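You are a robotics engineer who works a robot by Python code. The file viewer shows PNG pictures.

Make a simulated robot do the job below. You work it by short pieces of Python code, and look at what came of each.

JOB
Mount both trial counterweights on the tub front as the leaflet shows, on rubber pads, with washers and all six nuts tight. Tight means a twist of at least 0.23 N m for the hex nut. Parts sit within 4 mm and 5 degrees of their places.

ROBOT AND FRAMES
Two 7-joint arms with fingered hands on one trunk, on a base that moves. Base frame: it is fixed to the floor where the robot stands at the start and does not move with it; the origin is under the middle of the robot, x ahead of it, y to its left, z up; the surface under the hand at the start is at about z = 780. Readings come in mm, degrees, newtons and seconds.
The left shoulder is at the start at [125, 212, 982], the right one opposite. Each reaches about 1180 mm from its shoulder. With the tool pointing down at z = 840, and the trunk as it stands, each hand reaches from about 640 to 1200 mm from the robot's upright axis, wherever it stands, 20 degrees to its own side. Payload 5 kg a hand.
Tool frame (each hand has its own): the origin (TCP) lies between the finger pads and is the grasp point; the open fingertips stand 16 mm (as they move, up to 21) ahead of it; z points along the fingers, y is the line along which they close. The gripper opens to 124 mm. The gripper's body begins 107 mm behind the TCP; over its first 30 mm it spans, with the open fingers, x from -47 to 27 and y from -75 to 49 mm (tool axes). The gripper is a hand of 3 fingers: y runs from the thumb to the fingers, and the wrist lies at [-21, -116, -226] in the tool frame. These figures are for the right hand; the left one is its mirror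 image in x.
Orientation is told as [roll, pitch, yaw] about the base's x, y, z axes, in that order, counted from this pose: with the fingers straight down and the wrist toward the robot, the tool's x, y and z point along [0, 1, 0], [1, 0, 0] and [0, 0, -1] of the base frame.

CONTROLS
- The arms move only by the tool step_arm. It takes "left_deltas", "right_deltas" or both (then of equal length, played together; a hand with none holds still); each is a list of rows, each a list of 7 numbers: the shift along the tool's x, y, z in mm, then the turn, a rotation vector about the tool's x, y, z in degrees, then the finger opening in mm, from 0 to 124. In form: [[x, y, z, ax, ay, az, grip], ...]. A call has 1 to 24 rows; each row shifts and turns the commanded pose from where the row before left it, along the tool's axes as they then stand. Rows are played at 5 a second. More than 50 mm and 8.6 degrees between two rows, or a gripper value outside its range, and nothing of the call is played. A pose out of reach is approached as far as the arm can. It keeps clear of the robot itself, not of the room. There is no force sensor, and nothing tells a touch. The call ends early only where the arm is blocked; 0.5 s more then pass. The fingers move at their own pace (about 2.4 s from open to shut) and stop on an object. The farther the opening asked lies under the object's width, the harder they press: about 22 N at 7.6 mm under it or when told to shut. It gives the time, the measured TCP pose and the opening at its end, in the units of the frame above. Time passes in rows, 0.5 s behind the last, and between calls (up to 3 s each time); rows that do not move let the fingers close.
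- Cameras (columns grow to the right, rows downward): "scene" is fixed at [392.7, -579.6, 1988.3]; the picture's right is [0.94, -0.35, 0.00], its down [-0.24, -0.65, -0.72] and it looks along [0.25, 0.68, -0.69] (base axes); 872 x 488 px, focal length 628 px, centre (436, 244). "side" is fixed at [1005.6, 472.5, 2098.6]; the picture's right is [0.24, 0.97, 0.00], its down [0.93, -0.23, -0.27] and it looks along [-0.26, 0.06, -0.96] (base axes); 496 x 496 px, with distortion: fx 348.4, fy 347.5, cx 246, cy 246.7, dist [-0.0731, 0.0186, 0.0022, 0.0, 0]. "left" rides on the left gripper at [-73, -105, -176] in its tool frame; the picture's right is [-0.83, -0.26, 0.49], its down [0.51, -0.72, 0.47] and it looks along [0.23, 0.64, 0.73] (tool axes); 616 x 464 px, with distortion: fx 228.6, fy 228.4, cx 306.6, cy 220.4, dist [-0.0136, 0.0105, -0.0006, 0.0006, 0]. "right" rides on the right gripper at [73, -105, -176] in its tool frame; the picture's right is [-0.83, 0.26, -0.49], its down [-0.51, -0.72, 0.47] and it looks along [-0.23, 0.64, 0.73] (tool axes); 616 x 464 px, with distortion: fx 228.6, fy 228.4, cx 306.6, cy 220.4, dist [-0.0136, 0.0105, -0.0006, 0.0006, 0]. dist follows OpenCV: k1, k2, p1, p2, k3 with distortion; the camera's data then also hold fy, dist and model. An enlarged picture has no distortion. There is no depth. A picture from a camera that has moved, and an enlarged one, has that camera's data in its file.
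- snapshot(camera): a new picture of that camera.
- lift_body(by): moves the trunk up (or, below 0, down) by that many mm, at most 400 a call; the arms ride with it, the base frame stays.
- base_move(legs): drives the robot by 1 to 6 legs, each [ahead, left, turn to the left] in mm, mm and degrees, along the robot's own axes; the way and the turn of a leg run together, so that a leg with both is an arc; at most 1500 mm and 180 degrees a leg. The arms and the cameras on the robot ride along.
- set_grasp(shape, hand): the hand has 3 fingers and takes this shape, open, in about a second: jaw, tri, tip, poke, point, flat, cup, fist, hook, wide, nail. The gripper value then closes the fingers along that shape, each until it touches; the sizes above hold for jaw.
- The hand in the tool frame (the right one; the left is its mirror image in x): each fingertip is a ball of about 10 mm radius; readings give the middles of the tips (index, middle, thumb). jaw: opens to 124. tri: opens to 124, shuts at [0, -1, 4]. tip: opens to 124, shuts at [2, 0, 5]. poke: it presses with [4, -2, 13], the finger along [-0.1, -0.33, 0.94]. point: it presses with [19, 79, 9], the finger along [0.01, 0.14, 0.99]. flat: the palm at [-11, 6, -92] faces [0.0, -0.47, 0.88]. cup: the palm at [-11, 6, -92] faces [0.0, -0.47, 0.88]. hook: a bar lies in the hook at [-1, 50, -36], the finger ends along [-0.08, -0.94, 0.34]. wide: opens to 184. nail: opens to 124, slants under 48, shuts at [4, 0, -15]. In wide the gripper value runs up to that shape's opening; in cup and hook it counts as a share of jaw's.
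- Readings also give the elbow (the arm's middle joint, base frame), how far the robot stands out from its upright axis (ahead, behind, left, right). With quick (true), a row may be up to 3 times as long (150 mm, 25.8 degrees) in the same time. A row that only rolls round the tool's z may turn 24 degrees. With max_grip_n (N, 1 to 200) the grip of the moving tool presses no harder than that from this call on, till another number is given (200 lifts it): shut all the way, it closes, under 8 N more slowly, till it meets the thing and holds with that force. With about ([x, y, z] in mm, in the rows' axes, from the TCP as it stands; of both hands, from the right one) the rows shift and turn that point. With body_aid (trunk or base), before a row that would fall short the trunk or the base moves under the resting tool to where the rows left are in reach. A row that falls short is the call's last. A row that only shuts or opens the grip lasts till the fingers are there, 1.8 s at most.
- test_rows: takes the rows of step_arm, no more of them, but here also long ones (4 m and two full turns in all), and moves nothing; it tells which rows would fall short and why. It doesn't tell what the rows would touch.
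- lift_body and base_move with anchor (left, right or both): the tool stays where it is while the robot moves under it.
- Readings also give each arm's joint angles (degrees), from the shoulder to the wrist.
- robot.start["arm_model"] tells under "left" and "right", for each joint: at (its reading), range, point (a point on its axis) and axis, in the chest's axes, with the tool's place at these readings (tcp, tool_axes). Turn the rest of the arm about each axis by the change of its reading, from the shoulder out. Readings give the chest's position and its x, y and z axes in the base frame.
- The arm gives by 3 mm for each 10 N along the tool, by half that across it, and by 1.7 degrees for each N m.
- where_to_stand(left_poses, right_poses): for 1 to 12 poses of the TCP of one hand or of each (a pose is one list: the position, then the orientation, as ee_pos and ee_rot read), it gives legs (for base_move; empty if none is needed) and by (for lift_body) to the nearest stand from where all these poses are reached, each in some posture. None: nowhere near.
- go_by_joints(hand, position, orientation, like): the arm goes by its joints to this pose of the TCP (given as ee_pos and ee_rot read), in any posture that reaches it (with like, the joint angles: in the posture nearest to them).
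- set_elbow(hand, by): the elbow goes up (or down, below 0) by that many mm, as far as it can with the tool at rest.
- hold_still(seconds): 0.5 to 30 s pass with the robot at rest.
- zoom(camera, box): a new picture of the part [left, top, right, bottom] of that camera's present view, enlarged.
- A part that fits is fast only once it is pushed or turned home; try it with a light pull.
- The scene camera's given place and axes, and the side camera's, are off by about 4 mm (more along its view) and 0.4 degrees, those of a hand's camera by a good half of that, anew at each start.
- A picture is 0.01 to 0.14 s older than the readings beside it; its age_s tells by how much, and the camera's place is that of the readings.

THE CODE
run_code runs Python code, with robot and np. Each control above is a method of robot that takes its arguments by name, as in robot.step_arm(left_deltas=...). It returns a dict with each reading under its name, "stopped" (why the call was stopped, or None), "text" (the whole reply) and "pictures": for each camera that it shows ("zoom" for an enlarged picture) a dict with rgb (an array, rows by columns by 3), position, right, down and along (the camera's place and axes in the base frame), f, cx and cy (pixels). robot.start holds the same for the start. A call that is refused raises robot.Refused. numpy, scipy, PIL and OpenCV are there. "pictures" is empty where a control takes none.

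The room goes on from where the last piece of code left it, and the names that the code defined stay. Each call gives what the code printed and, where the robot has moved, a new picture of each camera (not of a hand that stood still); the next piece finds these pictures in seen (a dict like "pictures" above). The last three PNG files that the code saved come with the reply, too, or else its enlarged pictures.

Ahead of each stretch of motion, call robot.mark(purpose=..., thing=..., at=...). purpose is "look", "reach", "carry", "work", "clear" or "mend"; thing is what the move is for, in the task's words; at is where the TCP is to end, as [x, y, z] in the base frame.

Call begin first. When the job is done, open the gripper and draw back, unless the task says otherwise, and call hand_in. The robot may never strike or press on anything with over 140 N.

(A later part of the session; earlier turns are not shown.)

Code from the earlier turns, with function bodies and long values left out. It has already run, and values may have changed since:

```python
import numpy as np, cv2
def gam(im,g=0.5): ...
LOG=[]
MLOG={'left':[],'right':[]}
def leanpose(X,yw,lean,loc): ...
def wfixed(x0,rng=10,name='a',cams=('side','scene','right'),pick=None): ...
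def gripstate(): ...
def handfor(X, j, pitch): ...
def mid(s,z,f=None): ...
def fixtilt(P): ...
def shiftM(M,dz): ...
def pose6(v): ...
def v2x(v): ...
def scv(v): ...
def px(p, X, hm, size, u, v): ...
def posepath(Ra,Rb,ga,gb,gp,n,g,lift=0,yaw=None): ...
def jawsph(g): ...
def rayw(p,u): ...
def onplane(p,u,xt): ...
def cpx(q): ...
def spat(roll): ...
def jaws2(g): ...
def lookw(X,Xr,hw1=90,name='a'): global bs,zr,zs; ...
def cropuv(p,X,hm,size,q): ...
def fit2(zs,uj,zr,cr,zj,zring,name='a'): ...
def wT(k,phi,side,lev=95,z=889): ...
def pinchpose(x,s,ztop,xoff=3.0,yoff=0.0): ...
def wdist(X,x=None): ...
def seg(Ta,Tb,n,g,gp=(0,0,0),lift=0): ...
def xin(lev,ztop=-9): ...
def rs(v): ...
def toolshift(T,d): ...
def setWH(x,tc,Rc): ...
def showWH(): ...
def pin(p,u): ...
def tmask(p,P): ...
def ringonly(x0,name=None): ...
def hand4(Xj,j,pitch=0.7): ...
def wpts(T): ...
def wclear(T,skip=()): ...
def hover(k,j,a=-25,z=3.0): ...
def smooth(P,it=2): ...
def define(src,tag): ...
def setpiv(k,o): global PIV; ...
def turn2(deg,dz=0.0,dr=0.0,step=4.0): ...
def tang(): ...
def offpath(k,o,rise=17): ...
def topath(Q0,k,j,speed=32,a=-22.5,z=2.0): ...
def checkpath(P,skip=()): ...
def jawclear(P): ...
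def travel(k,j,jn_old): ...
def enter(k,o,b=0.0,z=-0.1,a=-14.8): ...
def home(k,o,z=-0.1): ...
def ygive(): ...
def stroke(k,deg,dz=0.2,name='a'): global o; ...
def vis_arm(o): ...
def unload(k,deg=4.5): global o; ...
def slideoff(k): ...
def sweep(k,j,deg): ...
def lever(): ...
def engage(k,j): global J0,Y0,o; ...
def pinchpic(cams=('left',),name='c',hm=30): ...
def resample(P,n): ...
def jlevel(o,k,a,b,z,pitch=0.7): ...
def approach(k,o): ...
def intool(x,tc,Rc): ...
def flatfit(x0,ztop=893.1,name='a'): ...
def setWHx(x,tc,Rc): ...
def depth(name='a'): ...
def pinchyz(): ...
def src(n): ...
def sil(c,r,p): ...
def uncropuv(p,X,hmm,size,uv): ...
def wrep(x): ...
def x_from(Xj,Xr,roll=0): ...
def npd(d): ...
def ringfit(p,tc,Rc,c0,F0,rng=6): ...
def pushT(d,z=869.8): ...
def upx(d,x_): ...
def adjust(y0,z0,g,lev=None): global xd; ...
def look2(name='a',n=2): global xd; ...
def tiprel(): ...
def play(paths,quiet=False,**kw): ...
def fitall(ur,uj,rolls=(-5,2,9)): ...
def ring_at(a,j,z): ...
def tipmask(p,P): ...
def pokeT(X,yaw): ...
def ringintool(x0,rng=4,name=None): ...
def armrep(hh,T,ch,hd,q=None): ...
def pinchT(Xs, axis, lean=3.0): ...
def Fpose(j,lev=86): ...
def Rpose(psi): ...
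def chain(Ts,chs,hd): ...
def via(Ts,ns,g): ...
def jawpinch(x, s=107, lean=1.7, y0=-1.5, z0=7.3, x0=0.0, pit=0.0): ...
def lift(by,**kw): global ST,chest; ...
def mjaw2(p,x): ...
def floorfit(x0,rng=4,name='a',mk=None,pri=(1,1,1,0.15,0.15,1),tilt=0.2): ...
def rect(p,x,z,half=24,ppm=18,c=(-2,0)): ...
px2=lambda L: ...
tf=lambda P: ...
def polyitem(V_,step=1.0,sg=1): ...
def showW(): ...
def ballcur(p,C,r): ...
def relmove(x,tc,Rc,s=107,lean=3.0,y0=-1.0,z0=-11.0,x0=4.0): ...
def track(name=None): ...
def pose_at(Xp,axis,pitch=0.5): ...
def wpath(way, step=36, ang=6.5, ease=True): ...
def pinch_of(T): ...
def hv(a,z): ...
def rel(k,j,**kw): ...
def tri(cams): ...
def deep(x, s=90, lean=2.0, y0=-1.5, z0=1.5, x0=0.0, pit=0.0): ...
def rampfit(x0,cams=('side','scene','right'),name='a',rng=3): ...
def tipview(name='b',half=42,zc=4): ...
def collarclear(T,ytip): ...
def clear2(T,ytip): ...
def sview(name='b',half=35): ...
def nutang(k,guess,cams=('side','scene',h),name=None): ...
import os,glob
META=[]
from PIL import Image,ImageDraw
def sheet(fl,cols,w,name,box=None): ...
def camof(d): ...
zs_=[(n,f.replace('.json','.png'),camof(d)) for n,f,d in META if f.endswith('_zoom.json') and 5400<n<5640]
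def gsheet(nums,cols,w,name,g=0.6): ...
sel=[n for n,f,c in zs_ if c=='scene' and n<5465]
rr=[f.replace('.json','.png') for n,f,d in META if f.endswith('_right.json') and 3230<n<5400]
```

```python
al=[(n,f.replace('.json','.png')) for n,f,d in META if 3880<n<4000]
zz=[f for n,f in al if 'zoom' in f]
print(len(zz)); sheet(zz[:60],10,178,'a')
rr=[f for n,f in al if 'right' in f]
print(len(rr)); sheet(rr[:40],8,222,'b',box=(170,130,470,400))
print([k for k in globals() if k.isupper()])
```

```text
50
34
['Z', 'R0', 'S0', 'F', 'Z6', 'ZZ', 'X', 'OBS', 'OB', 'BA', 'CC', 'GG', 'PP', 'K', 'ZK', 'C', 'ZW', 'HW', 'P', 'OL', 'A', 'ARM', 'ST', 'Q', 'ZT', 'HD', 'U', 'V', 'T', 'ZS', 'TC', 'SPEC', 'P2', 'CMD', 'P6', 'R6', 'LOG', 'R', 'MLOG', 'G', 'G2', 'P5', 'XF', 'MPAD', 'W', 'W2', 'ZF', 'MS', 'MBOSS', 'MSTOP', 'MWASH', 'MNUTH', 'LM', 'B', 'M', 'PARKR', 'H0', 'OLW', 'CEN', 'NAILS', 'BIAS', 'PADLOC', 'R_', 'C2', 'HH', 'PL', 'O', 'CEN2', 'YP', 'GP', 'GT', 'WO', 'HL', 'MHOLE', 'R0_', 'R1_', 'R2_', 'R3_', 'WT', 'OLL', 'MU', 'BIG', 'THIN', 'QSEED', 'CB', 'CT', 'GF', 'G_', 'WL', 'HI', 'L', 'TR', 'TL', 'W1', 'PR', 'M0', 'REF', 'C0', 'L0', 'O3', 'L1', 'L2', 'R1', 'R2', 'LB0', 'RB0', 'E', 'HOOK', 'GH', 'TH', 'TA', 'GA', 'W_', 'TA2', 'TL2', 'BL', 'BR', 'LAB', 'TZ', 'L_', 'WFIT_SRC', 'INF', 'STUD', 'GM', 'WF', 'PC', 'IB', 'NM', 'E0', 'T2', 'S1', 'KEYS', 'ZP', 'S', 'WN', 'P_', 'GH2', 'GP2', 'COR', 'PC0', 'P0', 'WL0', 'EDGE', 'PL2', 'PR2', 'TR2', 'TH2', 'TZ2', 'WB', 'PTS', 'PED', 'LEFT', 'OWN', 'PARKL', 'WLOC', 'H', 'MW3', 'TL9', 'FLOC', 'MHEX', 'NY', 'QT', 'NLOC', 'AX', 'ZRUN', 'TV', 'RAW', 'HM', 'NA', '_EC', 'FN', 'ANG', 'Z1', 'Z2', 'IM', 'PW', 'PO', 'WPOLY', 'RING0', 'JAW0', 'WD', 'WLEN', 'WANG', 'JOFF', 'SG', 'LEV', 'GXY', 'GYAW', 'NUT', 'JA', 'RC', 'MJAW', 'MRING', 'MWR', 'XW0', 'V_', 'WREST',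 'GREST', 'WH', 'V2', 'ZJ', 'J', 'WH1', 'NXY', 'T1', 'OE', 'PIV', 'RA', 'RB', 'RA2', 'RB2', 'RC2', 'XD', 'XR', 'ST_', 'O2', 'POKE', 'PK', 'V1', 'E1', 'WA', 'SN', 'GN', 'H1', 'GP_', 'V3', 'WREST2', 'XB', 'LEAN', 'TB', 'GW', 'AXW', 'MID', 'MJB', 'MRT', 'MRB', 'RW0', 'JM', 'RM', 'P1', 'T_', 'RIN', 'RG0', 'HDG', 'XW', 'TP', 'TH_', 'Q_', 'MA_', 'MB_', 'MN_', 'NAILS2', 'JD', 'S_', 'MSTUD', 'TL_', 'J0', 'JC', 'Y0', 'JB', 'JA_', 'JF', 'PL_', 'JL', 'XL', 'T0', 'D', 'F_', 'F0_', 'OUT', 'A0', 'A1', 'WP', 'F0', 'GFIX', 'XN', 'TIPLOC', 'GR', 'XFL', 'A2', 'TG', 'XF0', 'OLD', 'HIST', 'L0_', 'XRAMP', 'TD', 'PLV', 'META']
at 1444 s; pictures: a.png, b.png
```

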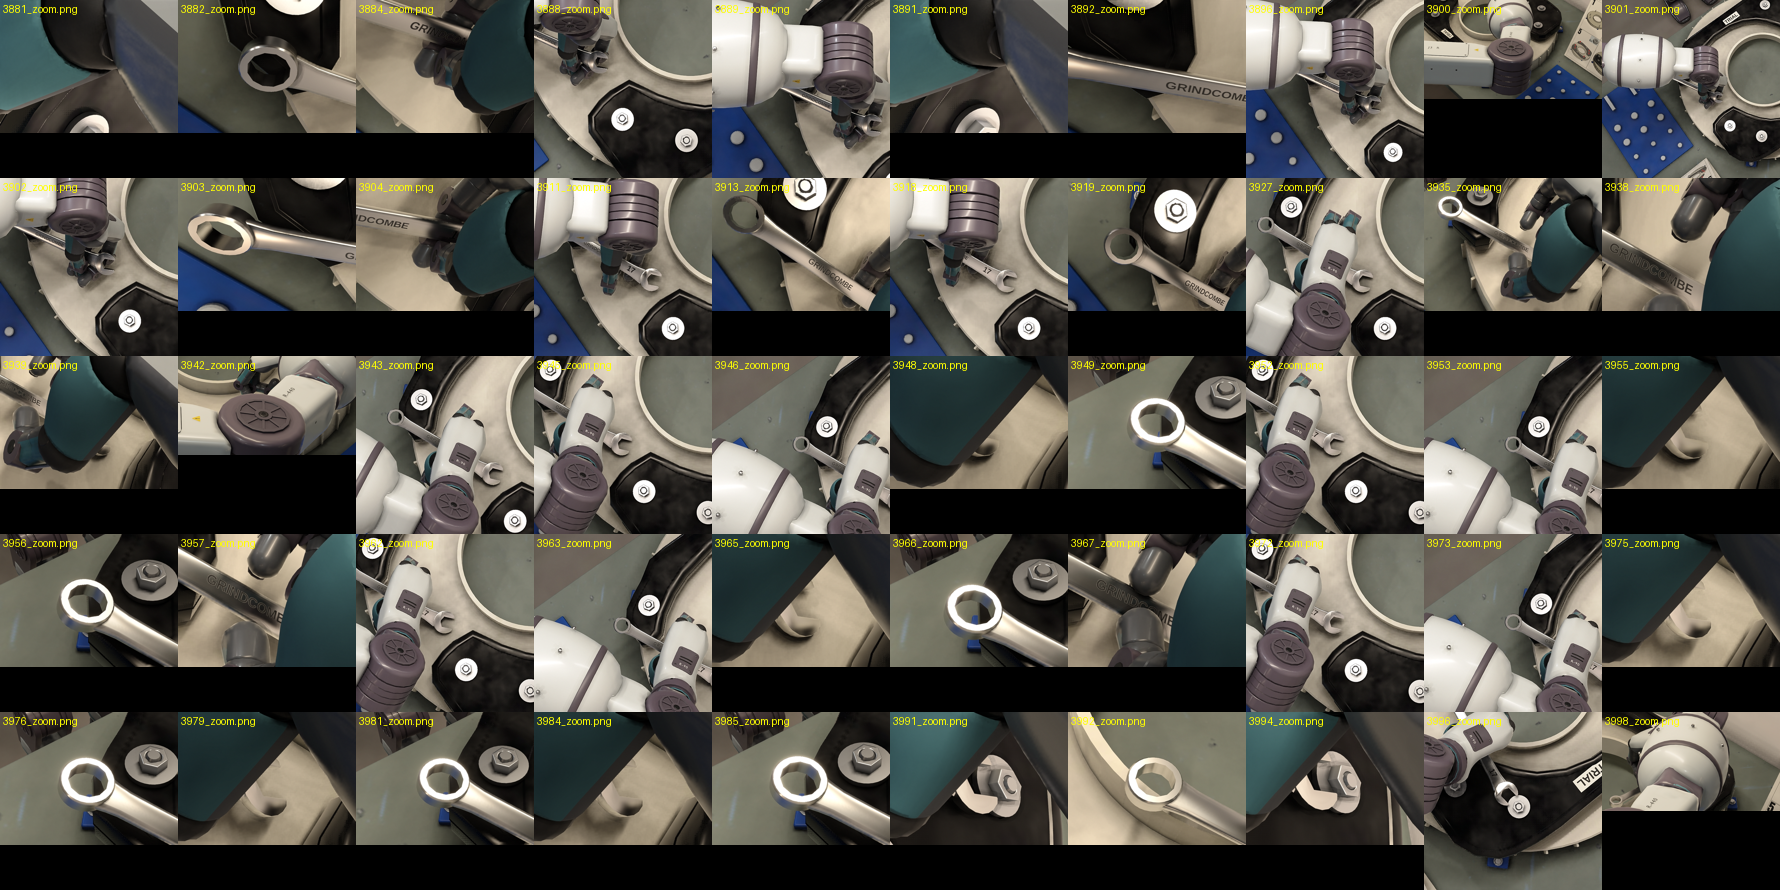

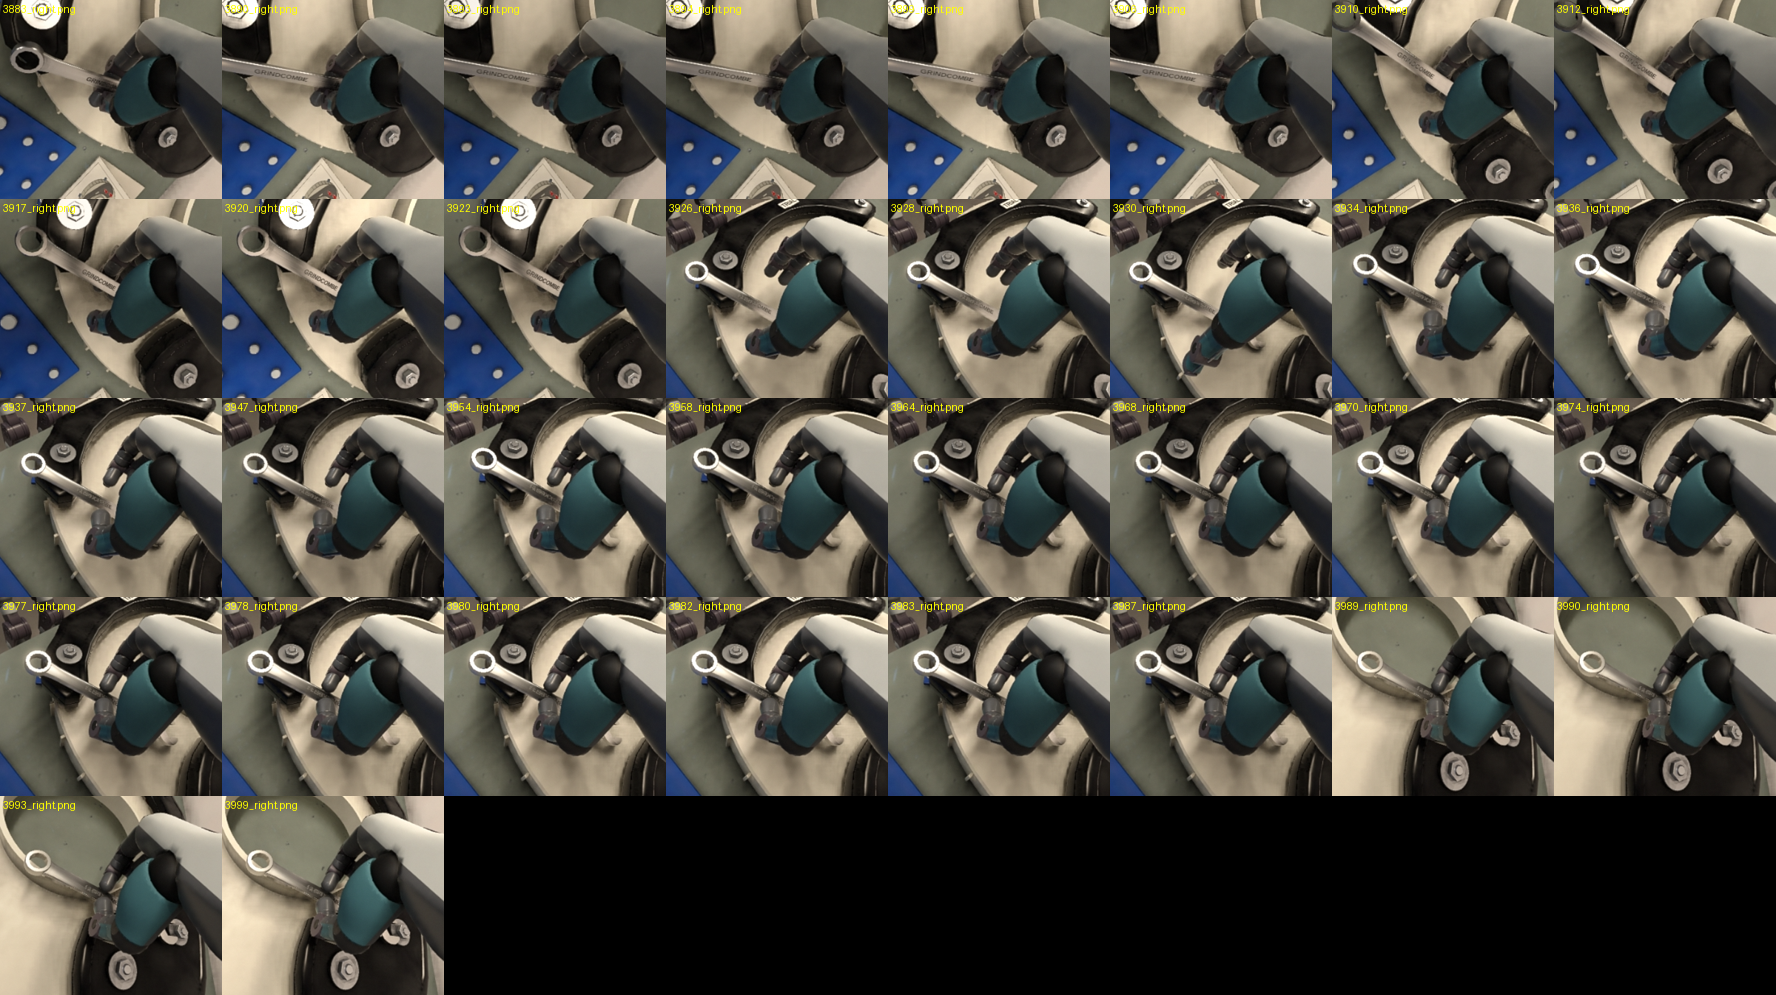

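```python
print(type(LOG),len(LOG)); print(str(LOG[-1])[:600]); print(type(MLOG),len(MLOG)); print(str(MLOG[-1])[:400])
gsheet([3957,3967],2,850,'a',g=0.5)
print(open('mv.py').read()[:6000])
```

```text
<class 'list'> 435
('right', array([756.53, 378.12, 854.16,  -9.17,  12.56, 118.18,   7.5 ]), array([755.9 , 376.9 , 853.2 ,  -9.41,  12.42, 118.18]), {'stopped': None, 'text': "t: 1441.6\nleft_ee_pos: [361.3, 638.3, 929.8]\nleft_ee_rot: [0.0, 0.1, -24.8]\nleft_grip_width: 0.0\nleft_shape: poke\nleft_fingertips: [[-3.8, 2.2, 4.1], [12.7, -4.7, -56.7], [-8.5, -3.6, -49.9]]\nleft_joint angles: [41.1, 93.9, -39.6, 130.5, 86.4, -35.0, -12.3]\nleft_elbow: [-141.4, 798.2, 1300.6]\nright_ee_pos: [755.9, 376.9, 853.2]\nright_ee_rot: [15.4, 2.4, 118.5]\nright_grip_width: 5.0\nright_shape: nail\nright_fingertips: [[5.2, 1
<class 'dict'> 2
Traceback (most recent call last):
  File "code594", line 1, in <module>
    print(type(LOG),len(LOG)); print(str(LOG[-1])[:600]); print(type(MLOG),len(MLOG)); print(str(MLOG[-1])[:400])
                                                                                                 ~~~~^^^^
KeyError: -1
at 1444 s; pictures: none, as the robot has not moved
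```

```python
gsheet([3957,3967],2,850,'a',g=0.5)
prev=None
for i,(hh,c,m,r) in enumerate(LOG):
    if hh!='right': continue
    if r.get('right_shape')=='nail' and r['t']>700:
        tp=np.array(r['right_fingertips'])
        print(i,'%.0f'%r['t'],c[:6].round(1),'g%.1f'%c[6],'->%.1f'%r['right_grip_width'],'e',(m[:3]-c[:3]).round(1),tp[0],tp[2],tp[1][2])
```

```text
0.3] [  7.1   5.4 -17.2] [  3.  -11.2 -18.2] -70.2
354 1255 [577.5 511.6 894.3   0.6   0.3  25.9] g28.0 ->28.3 e [-1.7 -0.4 -0.2] [  3.7  23.8 -15. ] [  3.1 -24.7 -15.8] -57.2
355 1257 [582.5 514.5 883.    0.6   0.3  25. ] g28.0 ->28.3 e [-1.4 -0.3 -0. ] [  3.7  23.8 -15. ] [  3.1 -24.7 -15.8] -57.2
356 1257 [582.  514.3 881.8   0.6   0.3  25. ] g28.0 ->28.3 e [-2.9 -0.6  1.4] [  3.7  23.8 -15. ] [  3.1 -24.7 -15.8] -57.2
357 1259 [582.  514.3 881.8   0.6   0.3  25. ] g0.0 ->4.0 e [-2.4 -0.6  3. ] [  6.7  10.6 -14.3] [  2.9 -16.6 -16.2] -57.2
358 1260 [582.  514.3 881.8   0.6   0.3  25. ] g0.0 ->0.0 e [-1.  -0.1  0.6] [  7.4   1.9 -16. ] [  1.6 -11.1 -18.7] -67.3
359 1261 [582.  514.3 884.3   0.6   0.3  25. ] g0.0 ->0.0 e [-1.  -1.1 -0.4] [  7.3   3.7 -15. ] [  1.9  -9.4 -16.7] -69.3
360 1273 [552.6 473.3 895.2   0.3   0.2  32.3] g28.0 ->28.5 e [-1.8 -0.3  0.5] [  3.6  23.7 -14.6] [  2.8 -24.2 -17. ] -57.2
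361 1274 [551.2 471.7 884.6   0.3   0.2  32.3] g28.0 ->28.5 e [-0.8 -0.8 -0.4] [  3.6  23.7 -14.6] [  2.8 -24.2 -17. ] -57.2
362 1275 [552.6 473.1 883.5   0.3   0.2  32.3] g28.0 ->28.5 e [-2.  -0.3 -0. ] [  3.6  23.7 -14.6] [  2.8 -24.2 -17. ] -57.2
363 1277 [552.6 473.1 883.5   0.3   0.2  32.3] g0.0 ->0.7 e [-1.7 -0.3 -0. ] [  6.9   6.3 -15.7] [  3.8 -11.  -17.7] -61.9
364 1279 [575.9 424.7 896.2   6.7  -6.   47.8] g26.0 ->23.0 e [-0.2  0.8  1.4] [  4.9  21.7 -13.9] [  2.8 -23.2 -15.7] -56.2
365 1280 [575.7 424.5 879.    6.7  -6.   47.8] g26.0 ->26.7 e [ 1.  -1.   0.8] [  5.   24.3 -14.1] [  2.8 -24.8 -16.3] -56.2
366 1281 [575.7 424.5 879.    6.7  -6.   47.8] g0.0 ->14.7 e [1.  0.1 3. ] [  5.7  11.5 -15.6] [  2.8 -23.5 -16.6] -56.2
367 1282 [575.7 424.5 879.    6.7  -6.   47.8] g0.0 ->3.8 e [-0.2  0.1  2.6] [  7.    4.6 -15.8] [  4.1 -15.6 -17.5] -61.0
368 1284 [575.7 424.5 885.    6.7  -6.   47.8] g0.0 ->0.0 e [ 0.4 -1.5  2.3] [  6.6   2.6 -16.8] [  1.9 -12.2 -17.1] -70.0
369 1288 [490.6 302.4 898.5   0.    0.  137.8] g0.0 ->0.0 e [-0.4 -0.1  1. ] [  7.9   2.5 -16.8] [  2.1  -9.5 -17.7] -70.0
370 1290 [511.4 325.4 869.3   0.    0.  137.8] g0.0 ->0.0 e [ 0.2 -1.5  0.4] [  7.2   2.6 -16.5] [  3.2  -9.8 -17.5] -70.0
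371 1309 [584.9 399.9 897.1   0.8   2.4 161.3] g29.0 ->28.6 e [-2.1 -1.2 -1.3] [  4.   24.  -13.8] [  3.9 -25.2 -17.4] -56.7
372 1310 [587.9 402.5 883.2   0.8   2.4 161.3] g29.0 ->28.6 e [-0.7 -1.9  1.6] [  4.   24.  -13.8] [  3.9 -25.2 -17.4] -56.7
373 1311 [586.4 403.  881.3   0.8   2.4 161.3] g29.0 ->28.6 e [ 1.3 -1.9  1.7] [  4.   24.  -13.8] [  3.9 -25.2 -17.4] -56.7
374 1312 [586.2 403.1 880.6   0.8   2.4 161.3] g20.0 ->20.0 e [1.7 0.1 1.1] [  4.6  19.6 -15. ] [  2.8 -21.1 -17.4] -57.2
375 1313 [586.2 403.1 880.6   0.8   2.4 161.3] g13.0 ->14.5 e [ 0.8 -1.2  0.9] [  5.7  16.1 -16.5] [  2.8 -16.  -18.3] -62.9
376 1314 [586.2 403.1 880.6   0.8   2.4 161.3] g10.0 ->8.2 e [ 1.1 -1.6  1.1] [  6.2  13.4 -16.1] [  2.7 -13.2 -17.2] -70.3
377 1315 [586.2 403.1 880.6   0.8   2.4 161.3] g24.0 ->23.5 e [ 1.7 -0.5  1.1] [  4.9  21.5 -14. ] [  3.2 -22.8 -16.9] -57.7
378 1316 [589.6 415.2 880.3   0.8   2.4 163.2] g20.0 ->20.1 e [ 0.6 -1.5  2. ] [  4.8  19.6 -14.8] [  3.2 -21.2 -17.4] -57.0
379 1317 [589.6 415.2 880.3   0.8   2.4 163.2] g13.0 ->15.5 e [-0.1 -0.2 -0.1] [  5.9  16.  -16.1] [  3.  -15.1 -18.4] -62.6
380 1318 [589.6 415.2 886.3   0.8   2.4 163.2] g13.0 ->11.7 e [-0.5 -1.8 -1.9] [  5.5  16.1 -13.9] [  2.7 -17.  -17.2] -63.7
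381 1319 [589.6 415.2 886.3   0.8   2.4 163.2] g30.0 ->29.7 e [-0.6 -1.8 -1.7] [  3.9  24.9 -14.3] [  2.9 -24.3 -16.1] -57.3
382 1320 [589.6 415.2 926.3   0.8   2.4 163.2] g42.0 ->41.7 e [ 0.3 -2.4  2.5] [  2.9  31.3 -14. ] [  3.2 -32.1 -16.4] -57.3
383 1324 [556.9 335.1 872.1   0.4   0.9 158.3] g42.0 ->41.7 e [-1.2 -0.1 -1.1] [  2.9  31.3 -14. ] [  3.2 -32.1 -16.4] -57.3
384 1325 [557.9 337.9 873.3   9.7  -2.8 158.2] g33.0 ->30.6 e [-0.3 -0.5  0.5] [  4.   23.6 -15.1] [  3.3 -25.5 -17.7] -57.3
385 1326 [557.9 337.9 873.3   9.7  -2.8 158.2] g0.0 ->10.8 e [-0.6 -0.7  0.1] [  6.6  11.8 -14.3] [  3.1 -18.6 -16.1] -56.1
386 1329 [562.7 339.2 903.3   9.7  -2.8 158.2] g14.0 ->12.3 e [-0.9  1.3  0.6] [  5.4  15.9 -14.4] [  3.8 -17.5 -15.5] -56.5
388 1335 [550.1 334.1 933.3  10.   -0.  174.2] g14.0 ->12.3 e [-0.3  1.3  0. ] [  5.4  15.9 -14.4] [  3.8 -17.5 -15.5] -56.5
399 1380 [378.3 278.8   2.3   1.2  -2.7  24.5] g28.0 ->28.6 e [ 0.5  0.5 -1.3] [  4.   23.7 -14.4] [  2.4 -25.  -16.3] -56.1
400 1382 [378.3 278.8  -6.1   1.2  -2.7  24.5] g21.0 ->22.6 e [-1.7  2.2 -0.5] [  5.9  18.8 -15.5] [  3.  -21.  -18.3] -59.9
401 1382 [378.3 278.8  -6.1   1.2  -2.7  24.5] g0.0 ->19.5 e [-2.   0.9  0.7] [  4.3  20.2 -14.9] [  3.1 -17.8 -17.1] -56.5
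402 1383 [378.3 278.8  -6.1   1.2  -2.7  24.5] g0.0 ->18.8 e [-2.2  1.9  1.5] [  4.3  20.2 -14.9] [  3.1 -17.8 -15.7] -56.5
403 1386 [378.3 278.8   9.9   1.2  -2.7  24.5] g0.0 ->12.2 e [-1.2  1.2  0.2] [  6.1  17.3 -14.5] [  3.  -14.  -16.9] -69.3
404 1388 [378.3 278.8 319.9   5.5  -5.9  25.4] g0.0 ->12.0 e [ 0.3  0.2 -2.9] [  5.   16.9 -15.4] [  3.  -14.  -16.9] -70.9
405 1397 [761.3 410.1 892.6   2.2   6.7 131.6] g0.0 ->11.4 e [-1.1  0.2  2. ] [  4.8  17.2 -14.4] [  1.2 -14.6 -16.6] -70.9
406 1398 [758.8 407.6 890.6   4.6   6.9 130.3] g0.0 ->10.7 e [1.1 0.8 1.1] [  5.6  16.2 -13.3] [  3.2 -15.3 -15.6] -70.9
407 1400 [755.  403.6 891.9   4.6   6.9 131.1] g0.0 ->10.6 e [ 0.9 -1.1  0.7] [  5.3  15.6 -15.2] [  2.  -15.2 -16.4] -70.9
408 1401 [752.8 405.7 892.7   4.6   6.9 132.7] g0.0 ->10.5 e [-0.1 -0.9  0.8] [  5.3  15.6 -15.2] [  3.2 -14.6 -16.4] -70.9
409 1402 [751.8 403.  892.4   4.6   6.9 132.2] g0.0 ->11.0 e [-0.1 -0.7  0.1] [  5.3  13.8 -15.2] [  3.2 -14.6 -16.4] -70.9
410 1403 [745.7 393.8 893.2   4.6   6.9 132.2] g0.0 ->0.2 e [ 0.4 -1.1 -0.4] [  6.2   9.1 -13.5] [  3.5  -7.5 -17.3] -57.4
411 1404 [745.7 393.8 933.2  -3.4   8.  132.2] g20.0 ->17.3 e [ 0.7 -0.4 -0.9] [  5.3  20.2 -14.6] [  3.5 -20.6 -16.1] -56.9
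418 1422 [748.9 402.5 858.1 -10.3   9.9 132.6] g29.0 ->30.1 e [-0.2 -0.6 -0.7] [  4.6  25.5 -14.9] [  2.6 -24.9 -17.4] -56.9
419 1423 [749.7 401.6 858.2 -10.3   9.9 132.6] g24.0 ->26.9 e [ 0.6  0.3 -0.7] [  4.1  22.7 -15.3] [  3.4 -24.2 -17.2] -57.3
420 1425 [749.7 401.6 858.2 -10.3   9.9 132.6] g0.0 ->4.6 e [-0.   3.3  6.3] [  5.9  11.2 -13.4] [  2.8 -17.8 -15.7] -56.0
421 1426 [749.7 401.6 859.7 -10.3   9.9 132.6] g10.0 ->11.6 e [-0.7 -0.5 -1.7] [  5.1  15.9 -15.9] [  3.5 -16.3 -16.9] -57.4
422 1427 [752.4 404.1 868.6  -5.    6.6 132.1] g10.0 ->10.4 e [-1.3  0.7  0.3] [  5.2  16.2 -14. ] [  3.5 -16.3 -16.9] -62.9
423 1428 [749.7 401.6 858.2 -10.3   9.9 132.6] g19.0 ->18.0 e [0.1 0.  0.5] [  5.2  20.7 -13.9] [  1.9 -20.  -15.7] -62.9
424 1429 [749.7 399.7 853.1 -10.3   9.9 132.6] g22.0 ->21.7 e [-1.  -0.6 -0.8] [  5.2  20.7 -13.9] [  2.6 -21.6 -16.1] -57.0
425 1430 [749.7 399.7 853.1 -10.3   9.9 132.6] g11.0 ->12.4 e [-1.  -0.5 -0.7] [  5.9  14.6 -14.1] [  2.5 -18.7 -16.1] -57.0
426 1431 [752.6 403.  862.   -5.    6.6 132.2] g11.0 ->10.2 e [1.1 0.8 3.7] [  5.5  12.9 -15.3] [  2.9 -15.3 -17.3] -67.3
427 1432 [756.  400.5 867.9  -5.    6.6 132.2] g30.0 ->30.0 e [-0.1 -0.3  0.5] [  4.8  25.3 -14.2] [  2.6 -25.9 -16.3] -57.6
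428 1434 [754.7 391.7 865.4 -10.   10.8 124.2] g26.0 ->25.7 e [-0.8 -0.1 -0.1] [  5.2  21.9 -14.9] [  3.  -22.6 -15.5] -57.6
429 1435 [754.7 391.7 865.4 -10.   10.8 124.2] g0.0 ->7.8 e [-0.1  0.7  2.6] [  5.8  12.4 -14.8] [  3.3 -17.7 -15.3] -57.6
430 1437 [760.7 387.9 876.3 -10.   10.8 124.2] g34.0 ->33.1 e [ 1.  -0.3  0. ] [  4.3  26.7 -14. ] [  2.6 -27.2 -15.8] -57.6
431 1438 [755.8 379.4 854.1  -9.2  12.6 118.2] g24.0 ->24.6 e [-0.8 -0.4  0.1] [  5.1  20.9 -14.8] [  3.4 -23.9 -16.7] -56.3
432 1439 [756.5 378.1 854.2  -9.2  12.6 118.2] g15.0 ->16.6 e [-0.7 -0.8 -0.6] [  5.4  17.1 -13.8] [  3.  -19.8 -16.7] -57.3
433 1440 [756.5 378.1 854.2  -9.2  12.6 118.2] g11.0 ->11.1 e [-1.2 -0.8 -0.8] [  6.1  13.  -14.7] [  3.2 -17.1 -17.1] -60.8
434 1442 [756.5 378.1 854.2  -9.2  12.6 118.2] g7.5 ->5.0 e [-0.6 -1.2 -1. ] [  5.2  10.2 -15.1] [  3.  -12.2 -18.4] -65.7
at 1444 s; pictures: a.png
```

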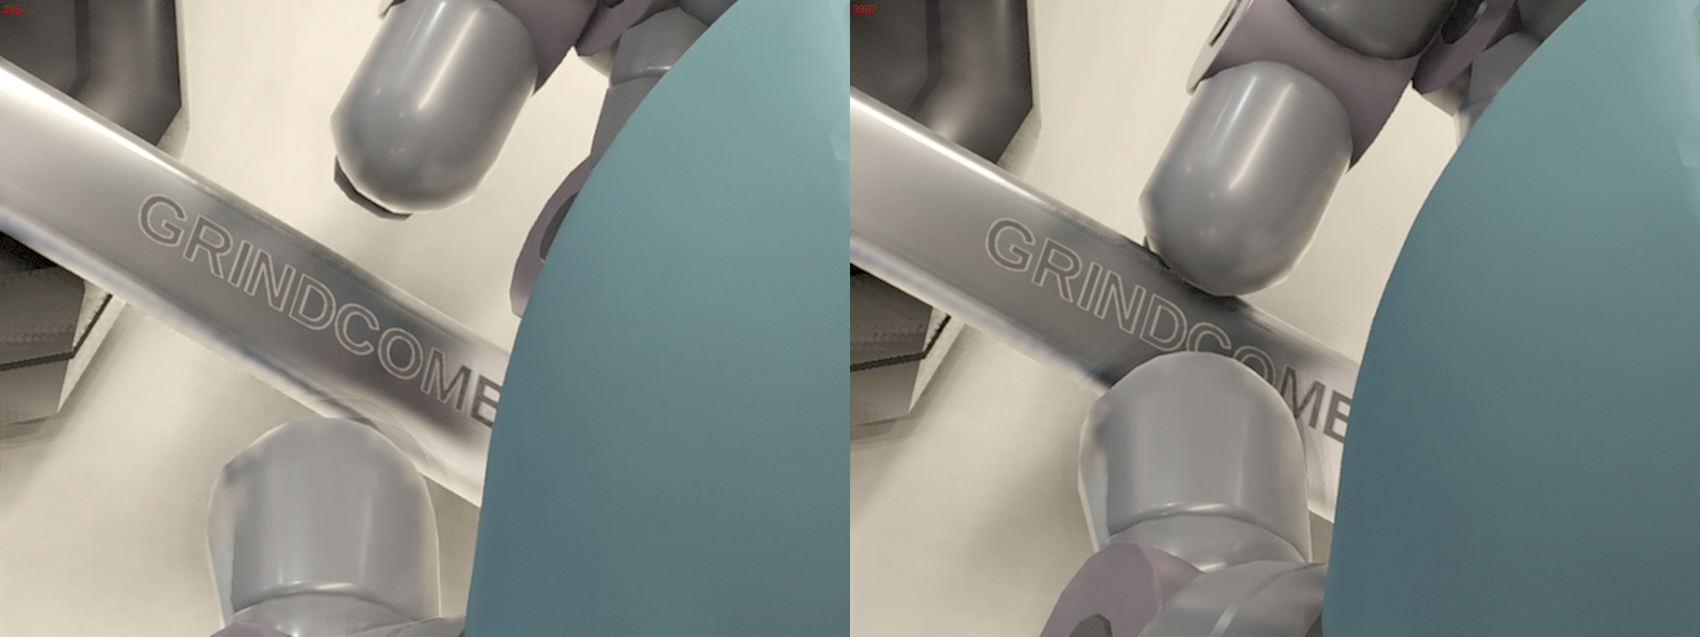

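```python
cnt=0
for i,(hh,c,m,r) in enumerate(LOG):
    if hh!='right': continue
    if r.get('right_shape')=='nail' and 700<r['t']<1256:
        tp=np.array(r['right_fingertips'])
        print(i,'%.0f'%r['t'],' '.join('%.1f'%v for v in c[:6]),'g%.0f'%c[6],'>%.1f'%r['right_grip_width'],'e',' '.join('%.1f'%v for v in m[:3]-c[:3]),'|',' '.join('%.1f'%v for v in np.r_[tp[0][1:],tp[2][1:],tp[1][2]]))
```

```text
228 756 936.4 222.5 807.6 0.0 0.0 46.0 g20 >18.2 e -0.5 2.4 1.3 | 20.6 -14.5 -19.9 -16.3 -57.3
229 757 936.8 221.2 779.6 0.0 0.0 46.0 g20 >18.2 e 0.2 2.9 1.7 | 20.6 -14.5 -19.9 -16.3 -57.3
230 758 936.8 221.2 779.6 0.0 0.0 46.0 g0 >11.4 e 0.2 3.0 2.0 | 15.2 -14.5 -17.2 -17.1 -64.1
231 760 936.8 221.2 803.6 0.0 0.0 46.0 g0 >8.8 e 0.1 3.8 2.7 | 15.2 -14.5 -17.6 -17.1 -71.3
232 763 829.5 483.0 922.0 0.0 0.0 113.8 g0 >8.8 e -1.1 3.6 -1.5 | 15.2 -14.5 -17.6 -17.1 -71.3
233 766 590.8 755.1 905.1 0.0 0.0 197.0 g0 >8.7 e -1.7 -0.1 3.4 | 14.6 -14.1 -17.6 -17.1 -71.3
234 768 592.4 754.5 895.2 0.0 0.0 197.0 g0 >8.8 e -2.7 1.2 2.8 | 14.6 -14.1 -17.6 -17.1 -71.3
235 771 598.0 748.2 893.2 0.0 0.0 80.8 g0 >10.0 e 0.1 0.4 3.1 | 15.5 -14.1 -15.5 -16.7 -71.3
236 775 588.1 746.2 893.0 0.0 0.0 -43.0 g0 >9.9 e -0.8 -1.3 3.1 | 15.5 -14.1 -15.8 -16.3 -71.3
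237 849 598.0 748.3 928.2 0.0 0.0 84.0 g22 >23.3 e -0.1 -0.8 1.9 | 20.4 -15.0 -21.3 -17.0 -57.4
238 856 932.0 102.7 809.8 0.0 0.0 52.0 g22 >21.0 e -0.5 -0.6 0.8 | 21.3 -14.0 -21.9 -16.1 -57.4
239 857 931.8 102.7 782.6 0.0 0.0 52.0 g22 >21.0 e 1.2 -1.4 1.9 | 21.3 -14.0 -21.9 -16.1 -57.4
240 858 931.8 102.7 782.6 0.0 0.0 52.0 g0 >11.6 e 1.4 -0.9 2.3 | 14.7 -13.8 -17.5 -16.7 -64.8
241 859 931.8 102.7 802.6 0.0 0.0 52.0 g0 >10.4 e 0.4 0.0 1.4 | 14.7 -14.0 -17.5 -16.7 -69.7
242 862 950.0 304.0 922.0 0.0 0.0 104.4 g0 >10.4 e 0.4 -2.1 1.3 | 14.7 -14.0 -17.5 -16.7 -69.7
243 865 971.1 537.1 894.9 0.0 0.0 165.0 g0 >9.7 e -0.5 -1.0 -0.0 | 14.7 -14.0 -18.3 -16.3 -71.3
244 866 970.5 537.2 889.4 0.0 0.0 165.0 g0 >9.7 e 0.1 -0.3 1.7 | 14.7 -14.0 -18.3 -16.3 -71.3
245 870 973.1 528.7 887.9 0.0 0.0 48.8 g0 >10.1 e 1.1 -0.2 -0.3 | 15.6 -14.2 -17.2 -16.8 -71.3
246 874 964.5 531.6 887.6 0.0 0.0 -75.0 g0 >9.3 e 0.3 -1.8 2.0 | 14.0 -14.6 -18.3 -15.7 -71.3
247 948 986.7 126.6 810.6 0.0 0.0 52.0 g22 >22.9 e 0.6 0.9 -0.8 | 21.0 -14.1 -21.9 -16.2 -56.5
248 949 986.1 127.0 783.8 0.0 0.0 52.0 g22 >22.9 e -0.5 0.5 -1.5 | 21.0 -14.1 -21.9 -16.2 -56.5
249 950 986.1 127.0 783.8 0.0 0.0 52.0 g0 >13.9 e -0.2 0.6 -1.3 | 15.4 -15.9 -18.8 -18.7 -64.1
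250 951 986.1 127.0 783.8 0.0 0.0 52.0 g0 >12.6 e -0.3 0.6 -1.2 | 15.4 -15.9 -17.8 -16.5 -70.1
251 952 986.1 127.0 803.8 0.0 0.0 52.0 g0 >12.3 e 0.9 -0.2 -0.3 | 15.4 -15.9 -17.8 -16.5 -72.4
252 956 907.1 484.2 922.0 0.0 0.0 102.2 g0 >12.2 e 2.4 2.6 -1.3 | 15.4 -15.9 -17.8 -16.5 -72.4
253 960 824.1 859.7 894.1 0.0 0.0 155.0 g0 >10.9 e -0.4 0.4 -1.4 | 14.4 -13.9 -17.6 -15.5 -72.4
254 961 823.1 859.4 889.1 0.0 0.0 155.0 g0 >11.0 e -1.5 -1.9 -0.5 | 14.4 -13.9 -17.6 -15.5 -72.4
255 962 824.1 859.3 887.8 0.0 0.0 155.0 g0 >11.0 e -0.5 -2.5 -0.1 | 14.8 -14.0 -17.3 -17.5 -72.4
256 965 824.9 851.2 886.4 0.0 0.0 38.8 g0 >11.1 e -0.6 0.2 0.9 | 14.8 -14.0 -16.7 -16.2 -72.4
257 968 816.8 855.7 886.2 0.0 0.0 -85.0 g0 >10.6 e 0.2 -1.6 0.6 | 13.9 -15.0 -18.0 -16.3 -72.4
258 1039 819.9 155.0 925.0 0.0 0.0 23.7 g27 >27.8 e 4.2 -2.5 1.2 | 23.9 -14.9 -25.6 -16.8 -56.3
283 1123 695.4 233.2 799.7 6.1 3.4 118.6 g28 >29.0 e 0.2 -0.9 0.5 | 23.6 -14.3 -24.4 -17.5 -56.4
284 1124 695.1 231.2 775.8 2.6 1.4 118.6 g28 >28.9 e 0.4 2.1 3.4 | 23.6 -14.3 -24.4 -17.5 -57.1
285 1126 695.1 231.2 775.8 2.6 1.4 118.6 g0 >12.5 e 0.6 0.3 1.7 | 15.5 -15.6 -16.2 -16.9 -66.3
286 1128 695.9 229.3 787.8 2.6 1.4 118.6 g0 >10.5 e 0.7 1.3 -0.0 | 15.8 -14.0 -16.4 -15.4 -71.4
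287 1133 707.4 82.8 801.6 0.0 0.0 22.0 g0 >10.4 e -1.0 1.0 0.4 | 15.8 -14.0 -16.4 -15.4 -71.4
288 1134 708.9 82.5 791.1 0.0 0.0 22.0 g0 >10.4 e -1.4 0.5 0.4 | 15.8 -14.0 -15.8 -17.0 -71.4
289 1135 708.9 82.5 791.1 0.0 0.0 22.0 g30 >29.9 e -1.0 0.2 -0.3 | 24.2 -14.5 -26.1 -16.9 -57.7
290 1137 701.9 100.5 828.0 0.0 0.0 23.5 g30 >29.9 e 1.3 -0.5 0.0 | 24.2 -14.5 -26.1 -16.9 -56.9
313 1183 767.4 358.5 887.1 -13.9 12.4 138.1 g28 >31.4 e -0.6 0.7 -0.9 | 24.2 -14.2 -28.3 -17.6 -57.2
314 1184 761.1 352.0 872.6 -13.9 12.4 138.1 g28 >28.9 e -1.3 -1.6 0.5 | 23.7 -14.7 -25.7 -16.2 -56.5
315 1186 761.1 352.0 872.6 -13.9 12.4 138.1 g0 >8.0 e -1.3 -1.6 0.6 | 12.8 -14.4 -18.6 -16.1 -63.2
316 1186 761.1 352.0 872.6 -13.9 12.4 138.1 g0 >8.5 e -1.3 -1.6 0.6 | 12.8 -14.4 -18.6 -16.1 -65.2
317 1188 761.1 352.0 884.6 -13.9 12.4 138.1 g0 >7.2 e -0.8 -0.9 0.5 | 12.8 -14.4 -18.6 -16.1 -65.2
318 1192 850.3 492.4 893.3 -4.2 0.9 104.9 g0 >5.7 e -1.5 0.7 -1.6 | 11.8 -13.2 -18.6 -16.1 -65.7
319 1193 856.6 495.2 892.4 -4.2 0.9 105.3 g0 >5.7 e -1.9 -1.1 0.1 | 11.8 -13.2 -18.6 -16.1 -64.0
320 1194 860.5 497.9 891.1 -4.2 0.9 105.3 g0 >5.6 e 0.8 -1.6 -0.2 | 11.8 -13.2 -18.6 -16.1 -64.0
321 1195 871.0 505.1 890.6 -4.2 0.9 105.0 g0 >5.6 e -1.3 0.6 -0.0 | 11.8 -13.2 -18.6 -16.1 -64.0
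322 1198 877.5 575.1 891.0 -2.7 3.4 65.0 g0 >4.9 e -1.7 -1.5 -0.8 | 11.8 -13.2 -18.6 -16.1 -64.0
323 1200 919.1 620.6 891.3 -0.3 4.3 30.0 g0 >4.8 e -4.3 -0.7 0.8 | 10.9 -13.0 -18.9 -15.3 -64.0
324 1201 911.5 615.8 891.3 -0.6 4.3 35.0 g0 >5.1 e -0.7 -0.7 0.8 | 12.8 -12.5 -18.5 -16.9 -64.0
325 1202 896.3 628.7 891.8 -0.6 4.3 35.0 g0 >5.1 e -1.2 0.7 1.1 | 12.8 -12.5 -17.4 -15.5 -64.0
326 1206 722.5 784.6 893.2 -3.2 0.6 121.1 g0 >5.3 e -0.3 -1.0 -0.8 | 12.8 -12.5 -17.4 -15.5 -64.0
327 1207 724.3 788.3 891.7 -3.2 0.6 119.5 g0 >5.3 e -0.7 -0.0 -1.1 | 12.8 -12.5 -17.4 -15.5 -64.0
328 1208 728.6 791.3 892.4 -3.2 0.6 119.5 g0 >5.3 e -0.4 -1.3 -0.4 | 12.8 -12.5 -17.4 -15.5 -64.0
329 1210 737.1 800.9 892.2 -3.2 0.6 119.5 g0 >5.3 e -0.7 -0.9 -0.8 | 12.8 -12.5 -17.4 -15.5 -64.0
330 1213 723.7 877.8 892.5 -1.8 2.7 74.5 g0 >5.2 e -1.6 0.5 -0.1 | 12.8 -12.5 -17.4 -15.5 -64.0
331 1214 745.8 921.9 892.7 -0.3 3.2 46.5 g0 >5.2 e -1.3 -1.0 0.2 | 12.8 -12.5 -19.7 -16.5 -64.0
332 1216 776.3 946.0 892.9 0.9 3.1 24.5 g0 >4.7 e -3.3 -1.3 1.2 | 10.7 -12.8 -19.7 -16.5 -64.0
333 1217 769.8 942.3 892.9 0.7 3.1 28.7 g0 >5.1 e -1.4 -0.0 -1.5 | 12.0 -12.7 -18.4 -15.6 -64.0
334 1218 755.4 956.3 893.4 0.7 3.1 28.7 g0 >5.1 e -1.2 0.7 0.0 | 12.0 -12.7 -18.4 -15.6 -64.0
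335 1222 472.3 727.3 893.4 -1.8 2.2 94.9 g0 >5.2 e -0.1 0.4 -0.3 | 12.0 -12.7 -17.9 -16.3 -64.0
337 1223 476.1 728.3 892.3 -1.8 2.2 97.3 g0 >5.2 e -0.2 -0.0 0.2 | 12.0 -12.7 -17.9 -16.3 -64.0
338 1224 480.5 729.7 891.2 -1.8 2.2 97.3 g0 >5.2 e -0.5 -0.9 -0.1 | 12.0 -12.7 -17.9 -16.3 -64.0
339 1225 491.4 734.6 891.4 -1.8 2.2 97.3 g0 >5.2 e 0.5 -1.0 -2.1 | 12.0 -12.7 -18.1 -16.8 -64.0
340 1229 522.5 824.0 891.9 0.8 2.8 42.3 g0 >5.2 e -1.2 -0.1 1.1 | 12.0 -12.7 -18.9 -16.0 -64.0
341 1230 564.0 847.8 891.6 2.0 2.1 15.3 g0 >5.2 e -1.6 -1.3 0.2 | 12.0 -12.7 -18.9 -15.0 -64.0
342 1232 592.3 852.0 891.4 2.5 1.5 -0.7 g0 >5.1 e -2.9 0.5 0.9 | 12.0 -12.7 -18.6 -14.9 -64.0
343 1232 585.1 851.7 891.4 2.4 1.7 3.3 g0 >4.7 e -0.9 -0.1 -1.0 | 12.0 -12.7 -18.4 -15.2 -64.0
344 1234 578.6 870.6 891.9 2.4 1.7 3.3 g0 >4.8 e -1.3 -1.0 -1.5 | 12.0 -12.7 -18.4 -15.2 -64.0
345 1239 442.7 577.6 893.6 -4.6 0.8 128.5 g0 >5.5 e -0.1 -1.8 -0.2 | 10.9 -14.2 -18.4 -15.2 -70.3
346 1240 444.9 579.4 891.4 -7.8 -0.3 129.4 g0 >5.5 e -0.5 -1.4 0.1 | 10.9 -14.2 -18.4 -15.2 -70.3
347 1241 449.4 583.7 891.5 -7.8 -0.3 129.5 g0 >5.5 e -2.1 -1.5 -0.1 | 10.9 -14.2 -17.3 -14.9 -70.3
348 1242 456.7 594.0 891.7 -7.8 -0.3 129.5 g0 >5.4 e -1.5 -0.6 -0.6 | 10.9 -14.2 -17.7 -15.0 -70.3
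349 1246 443.5 703.5 891.5 -3.6 7.0 64.5 g0 >4.2 e -1.7 0.5 0.8 | 12.3 -12.3 -17.7 -15.0 -70.3
350 1248 484.1 747.7 891.2 0.9 7.8 30.5 g0 >3.7 e -2.4 -1.5 0.7 | 11.1 -13.0 -17.7 -15.0 -70.3
351 1249 477.7 743.6 891.2 0.4 7.8 34.7 g0 >3.7 e -1.2 -1.5 0.0 | 12.3 -13.5 -17.7 -15.0 -70.3
352 1250 462.5 756.6 891.7 0.4 7.8 34.7 g0 >3.4 e -0.6 0.4 0.0 | 12.3 -13.5 -17.7 -15.0 -70.3
353 1254 566.4 509.3 886.9 4.3 5.4 20.3 g0 >0.5 e 0.1 -1.4 0.3 | 5.4 -17.2 -11.2 -18.2 -70.2
354 1255 577.5 511.6 894.3 0.6 0.3 25.9 g28 >28.3 e -1.7 -0.4 -0.2 | 23.8 -15.0 -24.7 -15.8 -57.2
at 1444 s; pictures: none, as the robot has not moved
```

```python
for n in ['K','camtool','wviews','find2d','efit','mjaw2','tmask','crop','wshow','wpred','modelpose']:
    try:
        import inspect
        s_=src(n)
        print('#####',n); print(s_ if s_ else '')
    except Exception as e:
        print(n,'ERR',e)
print([(n,os.path.basename(f),camof(d)) for n,f,d in META if 3945<n<3990])
```

```text
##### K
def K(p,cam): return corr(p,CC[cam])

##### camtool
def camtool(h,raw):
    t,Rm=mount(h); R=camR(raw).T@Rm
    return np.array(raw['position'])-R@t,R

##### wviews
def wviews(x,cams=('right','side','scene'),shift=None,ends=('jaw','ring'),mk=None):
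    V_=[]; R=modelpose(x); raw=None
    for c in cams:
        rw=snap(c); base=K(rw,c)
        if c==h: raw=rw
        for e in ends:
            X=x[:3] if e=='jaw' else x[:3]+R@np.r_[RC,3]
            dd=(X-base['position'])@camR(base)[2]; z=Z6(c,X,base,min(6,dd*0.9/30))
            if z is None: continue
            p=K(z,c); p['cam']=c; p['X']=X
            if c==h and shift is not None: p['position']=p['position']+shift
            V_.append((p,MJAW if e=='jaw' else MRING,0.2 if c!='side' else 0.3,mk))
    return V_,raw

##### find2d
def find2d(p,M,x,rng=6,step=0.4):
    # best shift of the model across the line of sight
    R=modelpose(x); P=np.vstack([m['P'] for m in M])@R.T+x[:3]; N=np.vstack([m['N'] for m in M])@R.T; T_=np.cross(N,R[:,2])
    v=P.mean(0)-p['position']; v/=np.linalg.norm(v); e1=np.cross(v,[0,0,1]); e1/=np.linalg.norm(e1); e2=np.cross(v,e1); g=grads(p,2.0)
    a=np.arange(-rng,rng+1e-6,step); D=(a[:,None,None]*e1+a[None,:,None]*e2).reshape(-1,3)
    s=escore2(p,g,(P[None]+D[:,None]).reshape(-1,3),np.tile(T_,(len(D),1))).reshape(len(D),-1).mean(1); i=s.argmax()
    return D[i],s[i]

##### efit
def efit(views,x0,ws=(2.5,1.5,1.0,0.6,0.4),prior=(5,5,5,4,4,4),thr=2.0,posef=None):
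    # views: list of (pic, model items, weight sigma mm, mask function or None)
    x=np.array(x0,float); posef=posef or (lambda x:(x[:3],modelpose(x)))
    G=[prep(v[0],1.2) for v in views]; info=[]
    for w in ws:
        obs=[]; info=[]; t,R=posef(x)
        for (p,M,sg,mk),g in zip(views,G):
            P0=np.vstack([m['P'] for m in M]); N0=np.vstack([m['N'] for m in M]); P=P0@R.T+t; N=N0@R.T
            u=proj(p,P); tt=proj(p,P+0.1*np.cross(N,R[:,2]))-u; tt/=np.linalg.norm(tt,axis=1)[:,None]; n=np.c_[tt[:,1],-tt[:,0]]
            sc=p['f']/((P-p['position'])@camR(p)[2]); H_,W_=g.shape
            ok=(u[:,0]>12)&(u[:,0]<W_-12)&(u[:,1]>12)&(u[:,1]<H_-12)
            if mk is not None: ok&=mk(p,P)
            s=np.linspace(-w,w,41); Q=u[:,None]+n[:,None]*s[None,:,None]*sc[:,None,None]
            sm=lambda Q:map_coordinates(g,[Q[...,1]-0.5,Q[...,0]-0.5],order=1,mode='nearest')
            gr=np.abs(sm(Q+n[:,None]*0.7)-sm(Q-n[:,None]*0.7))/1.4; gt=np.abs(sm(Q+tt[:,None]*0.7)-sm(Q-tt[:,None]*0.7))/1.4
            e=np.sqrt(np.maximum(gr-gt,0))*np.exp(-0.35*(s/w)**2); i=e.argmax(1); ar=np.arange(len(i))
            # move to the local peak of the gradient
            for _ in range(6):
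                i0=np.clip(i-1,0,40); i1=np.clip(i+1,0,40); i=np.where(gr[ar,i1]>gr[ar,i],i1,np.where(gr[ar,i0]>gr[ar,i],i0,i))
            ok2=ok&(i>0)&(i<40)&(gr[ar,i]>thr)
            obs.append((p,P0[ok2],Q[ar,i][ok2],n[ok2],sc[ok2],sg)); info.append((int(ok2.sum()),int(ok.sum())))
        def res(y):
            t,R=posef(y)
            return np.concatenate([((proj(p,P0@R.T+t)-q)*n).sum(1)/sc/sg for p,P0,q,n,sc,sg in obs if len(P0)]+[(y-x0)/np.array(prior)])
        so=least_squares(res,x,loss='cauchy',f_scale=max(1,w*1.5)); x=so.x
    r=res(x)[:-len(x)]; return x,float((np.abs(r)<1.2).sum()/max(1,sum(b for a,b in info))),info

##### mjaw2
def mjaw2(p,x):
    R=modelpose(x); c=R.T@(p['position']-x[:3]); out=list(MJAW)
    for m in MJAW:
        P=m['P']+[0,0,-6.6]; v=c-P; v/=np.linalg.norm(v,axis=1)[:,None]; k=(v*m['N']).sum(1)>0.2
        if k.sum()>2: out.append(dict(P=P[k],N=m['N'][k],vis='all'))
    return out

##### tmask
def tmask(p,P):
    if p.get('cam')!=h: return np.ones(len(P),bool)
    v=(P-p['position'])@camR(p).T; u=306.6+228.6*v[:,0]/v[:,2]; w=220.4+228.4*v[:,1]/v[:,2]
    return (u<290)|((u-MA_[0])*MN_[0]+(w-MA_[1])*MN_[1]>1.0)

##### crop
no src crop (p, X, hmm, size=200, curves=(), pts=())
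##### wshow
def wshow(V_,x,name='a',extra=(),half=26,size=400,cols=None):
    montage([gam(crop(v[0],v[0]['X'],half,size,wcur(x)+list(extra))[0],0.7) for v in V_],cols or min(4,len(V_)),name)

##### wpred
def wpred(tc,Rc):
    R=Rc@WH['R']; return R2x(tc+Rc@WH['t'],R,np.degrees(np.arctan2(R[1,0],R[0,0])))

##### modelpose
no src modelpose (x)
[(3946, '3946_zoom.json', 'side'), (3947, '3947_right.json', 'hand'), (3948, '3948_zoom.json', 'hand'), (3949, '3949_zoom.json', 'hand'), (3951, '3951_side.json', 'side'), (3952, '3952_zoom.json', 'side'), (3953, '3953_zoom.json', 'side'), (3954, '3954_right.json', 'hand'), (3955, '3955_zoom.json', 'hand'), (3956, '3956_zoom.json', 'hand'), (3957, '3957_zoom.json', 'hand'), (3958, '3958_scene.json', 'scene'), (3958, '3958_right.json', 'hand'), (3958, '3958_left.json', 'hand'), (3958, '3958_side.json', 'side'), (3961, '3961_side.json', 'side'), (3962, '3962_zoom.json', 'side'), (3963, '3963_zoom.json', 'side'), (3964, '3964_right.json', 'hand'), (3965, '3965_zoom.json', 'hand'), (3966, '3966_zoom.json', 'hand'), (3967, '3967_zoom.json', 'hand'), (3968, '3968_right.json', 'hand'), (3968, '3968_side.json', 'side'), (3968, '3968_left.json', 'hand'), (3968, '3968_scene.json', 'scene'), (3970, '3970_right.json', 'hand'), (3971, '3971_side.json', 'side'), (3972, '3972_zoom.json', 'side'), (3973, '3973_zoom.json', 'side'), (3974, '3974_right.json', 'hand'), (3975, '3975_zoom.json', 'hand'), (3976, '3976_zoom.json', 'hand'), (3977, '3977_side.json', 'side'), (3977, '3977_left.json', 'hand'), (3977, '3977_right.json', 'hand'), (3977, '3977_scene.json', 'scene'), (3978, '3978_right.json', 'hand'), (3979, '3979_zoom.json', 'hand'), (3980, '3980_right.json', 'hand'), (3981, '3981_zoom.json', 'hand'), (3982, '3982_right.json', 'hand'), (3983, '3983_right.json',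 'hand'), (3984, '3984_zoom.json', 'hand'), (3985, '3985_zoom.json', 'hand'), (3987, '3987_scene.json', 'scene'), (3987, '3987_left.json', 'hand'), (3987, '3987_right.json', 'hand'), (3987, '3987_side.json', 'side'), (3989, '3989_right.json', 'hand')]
at 1444 s; pictures: none, as the robot has not moved
```

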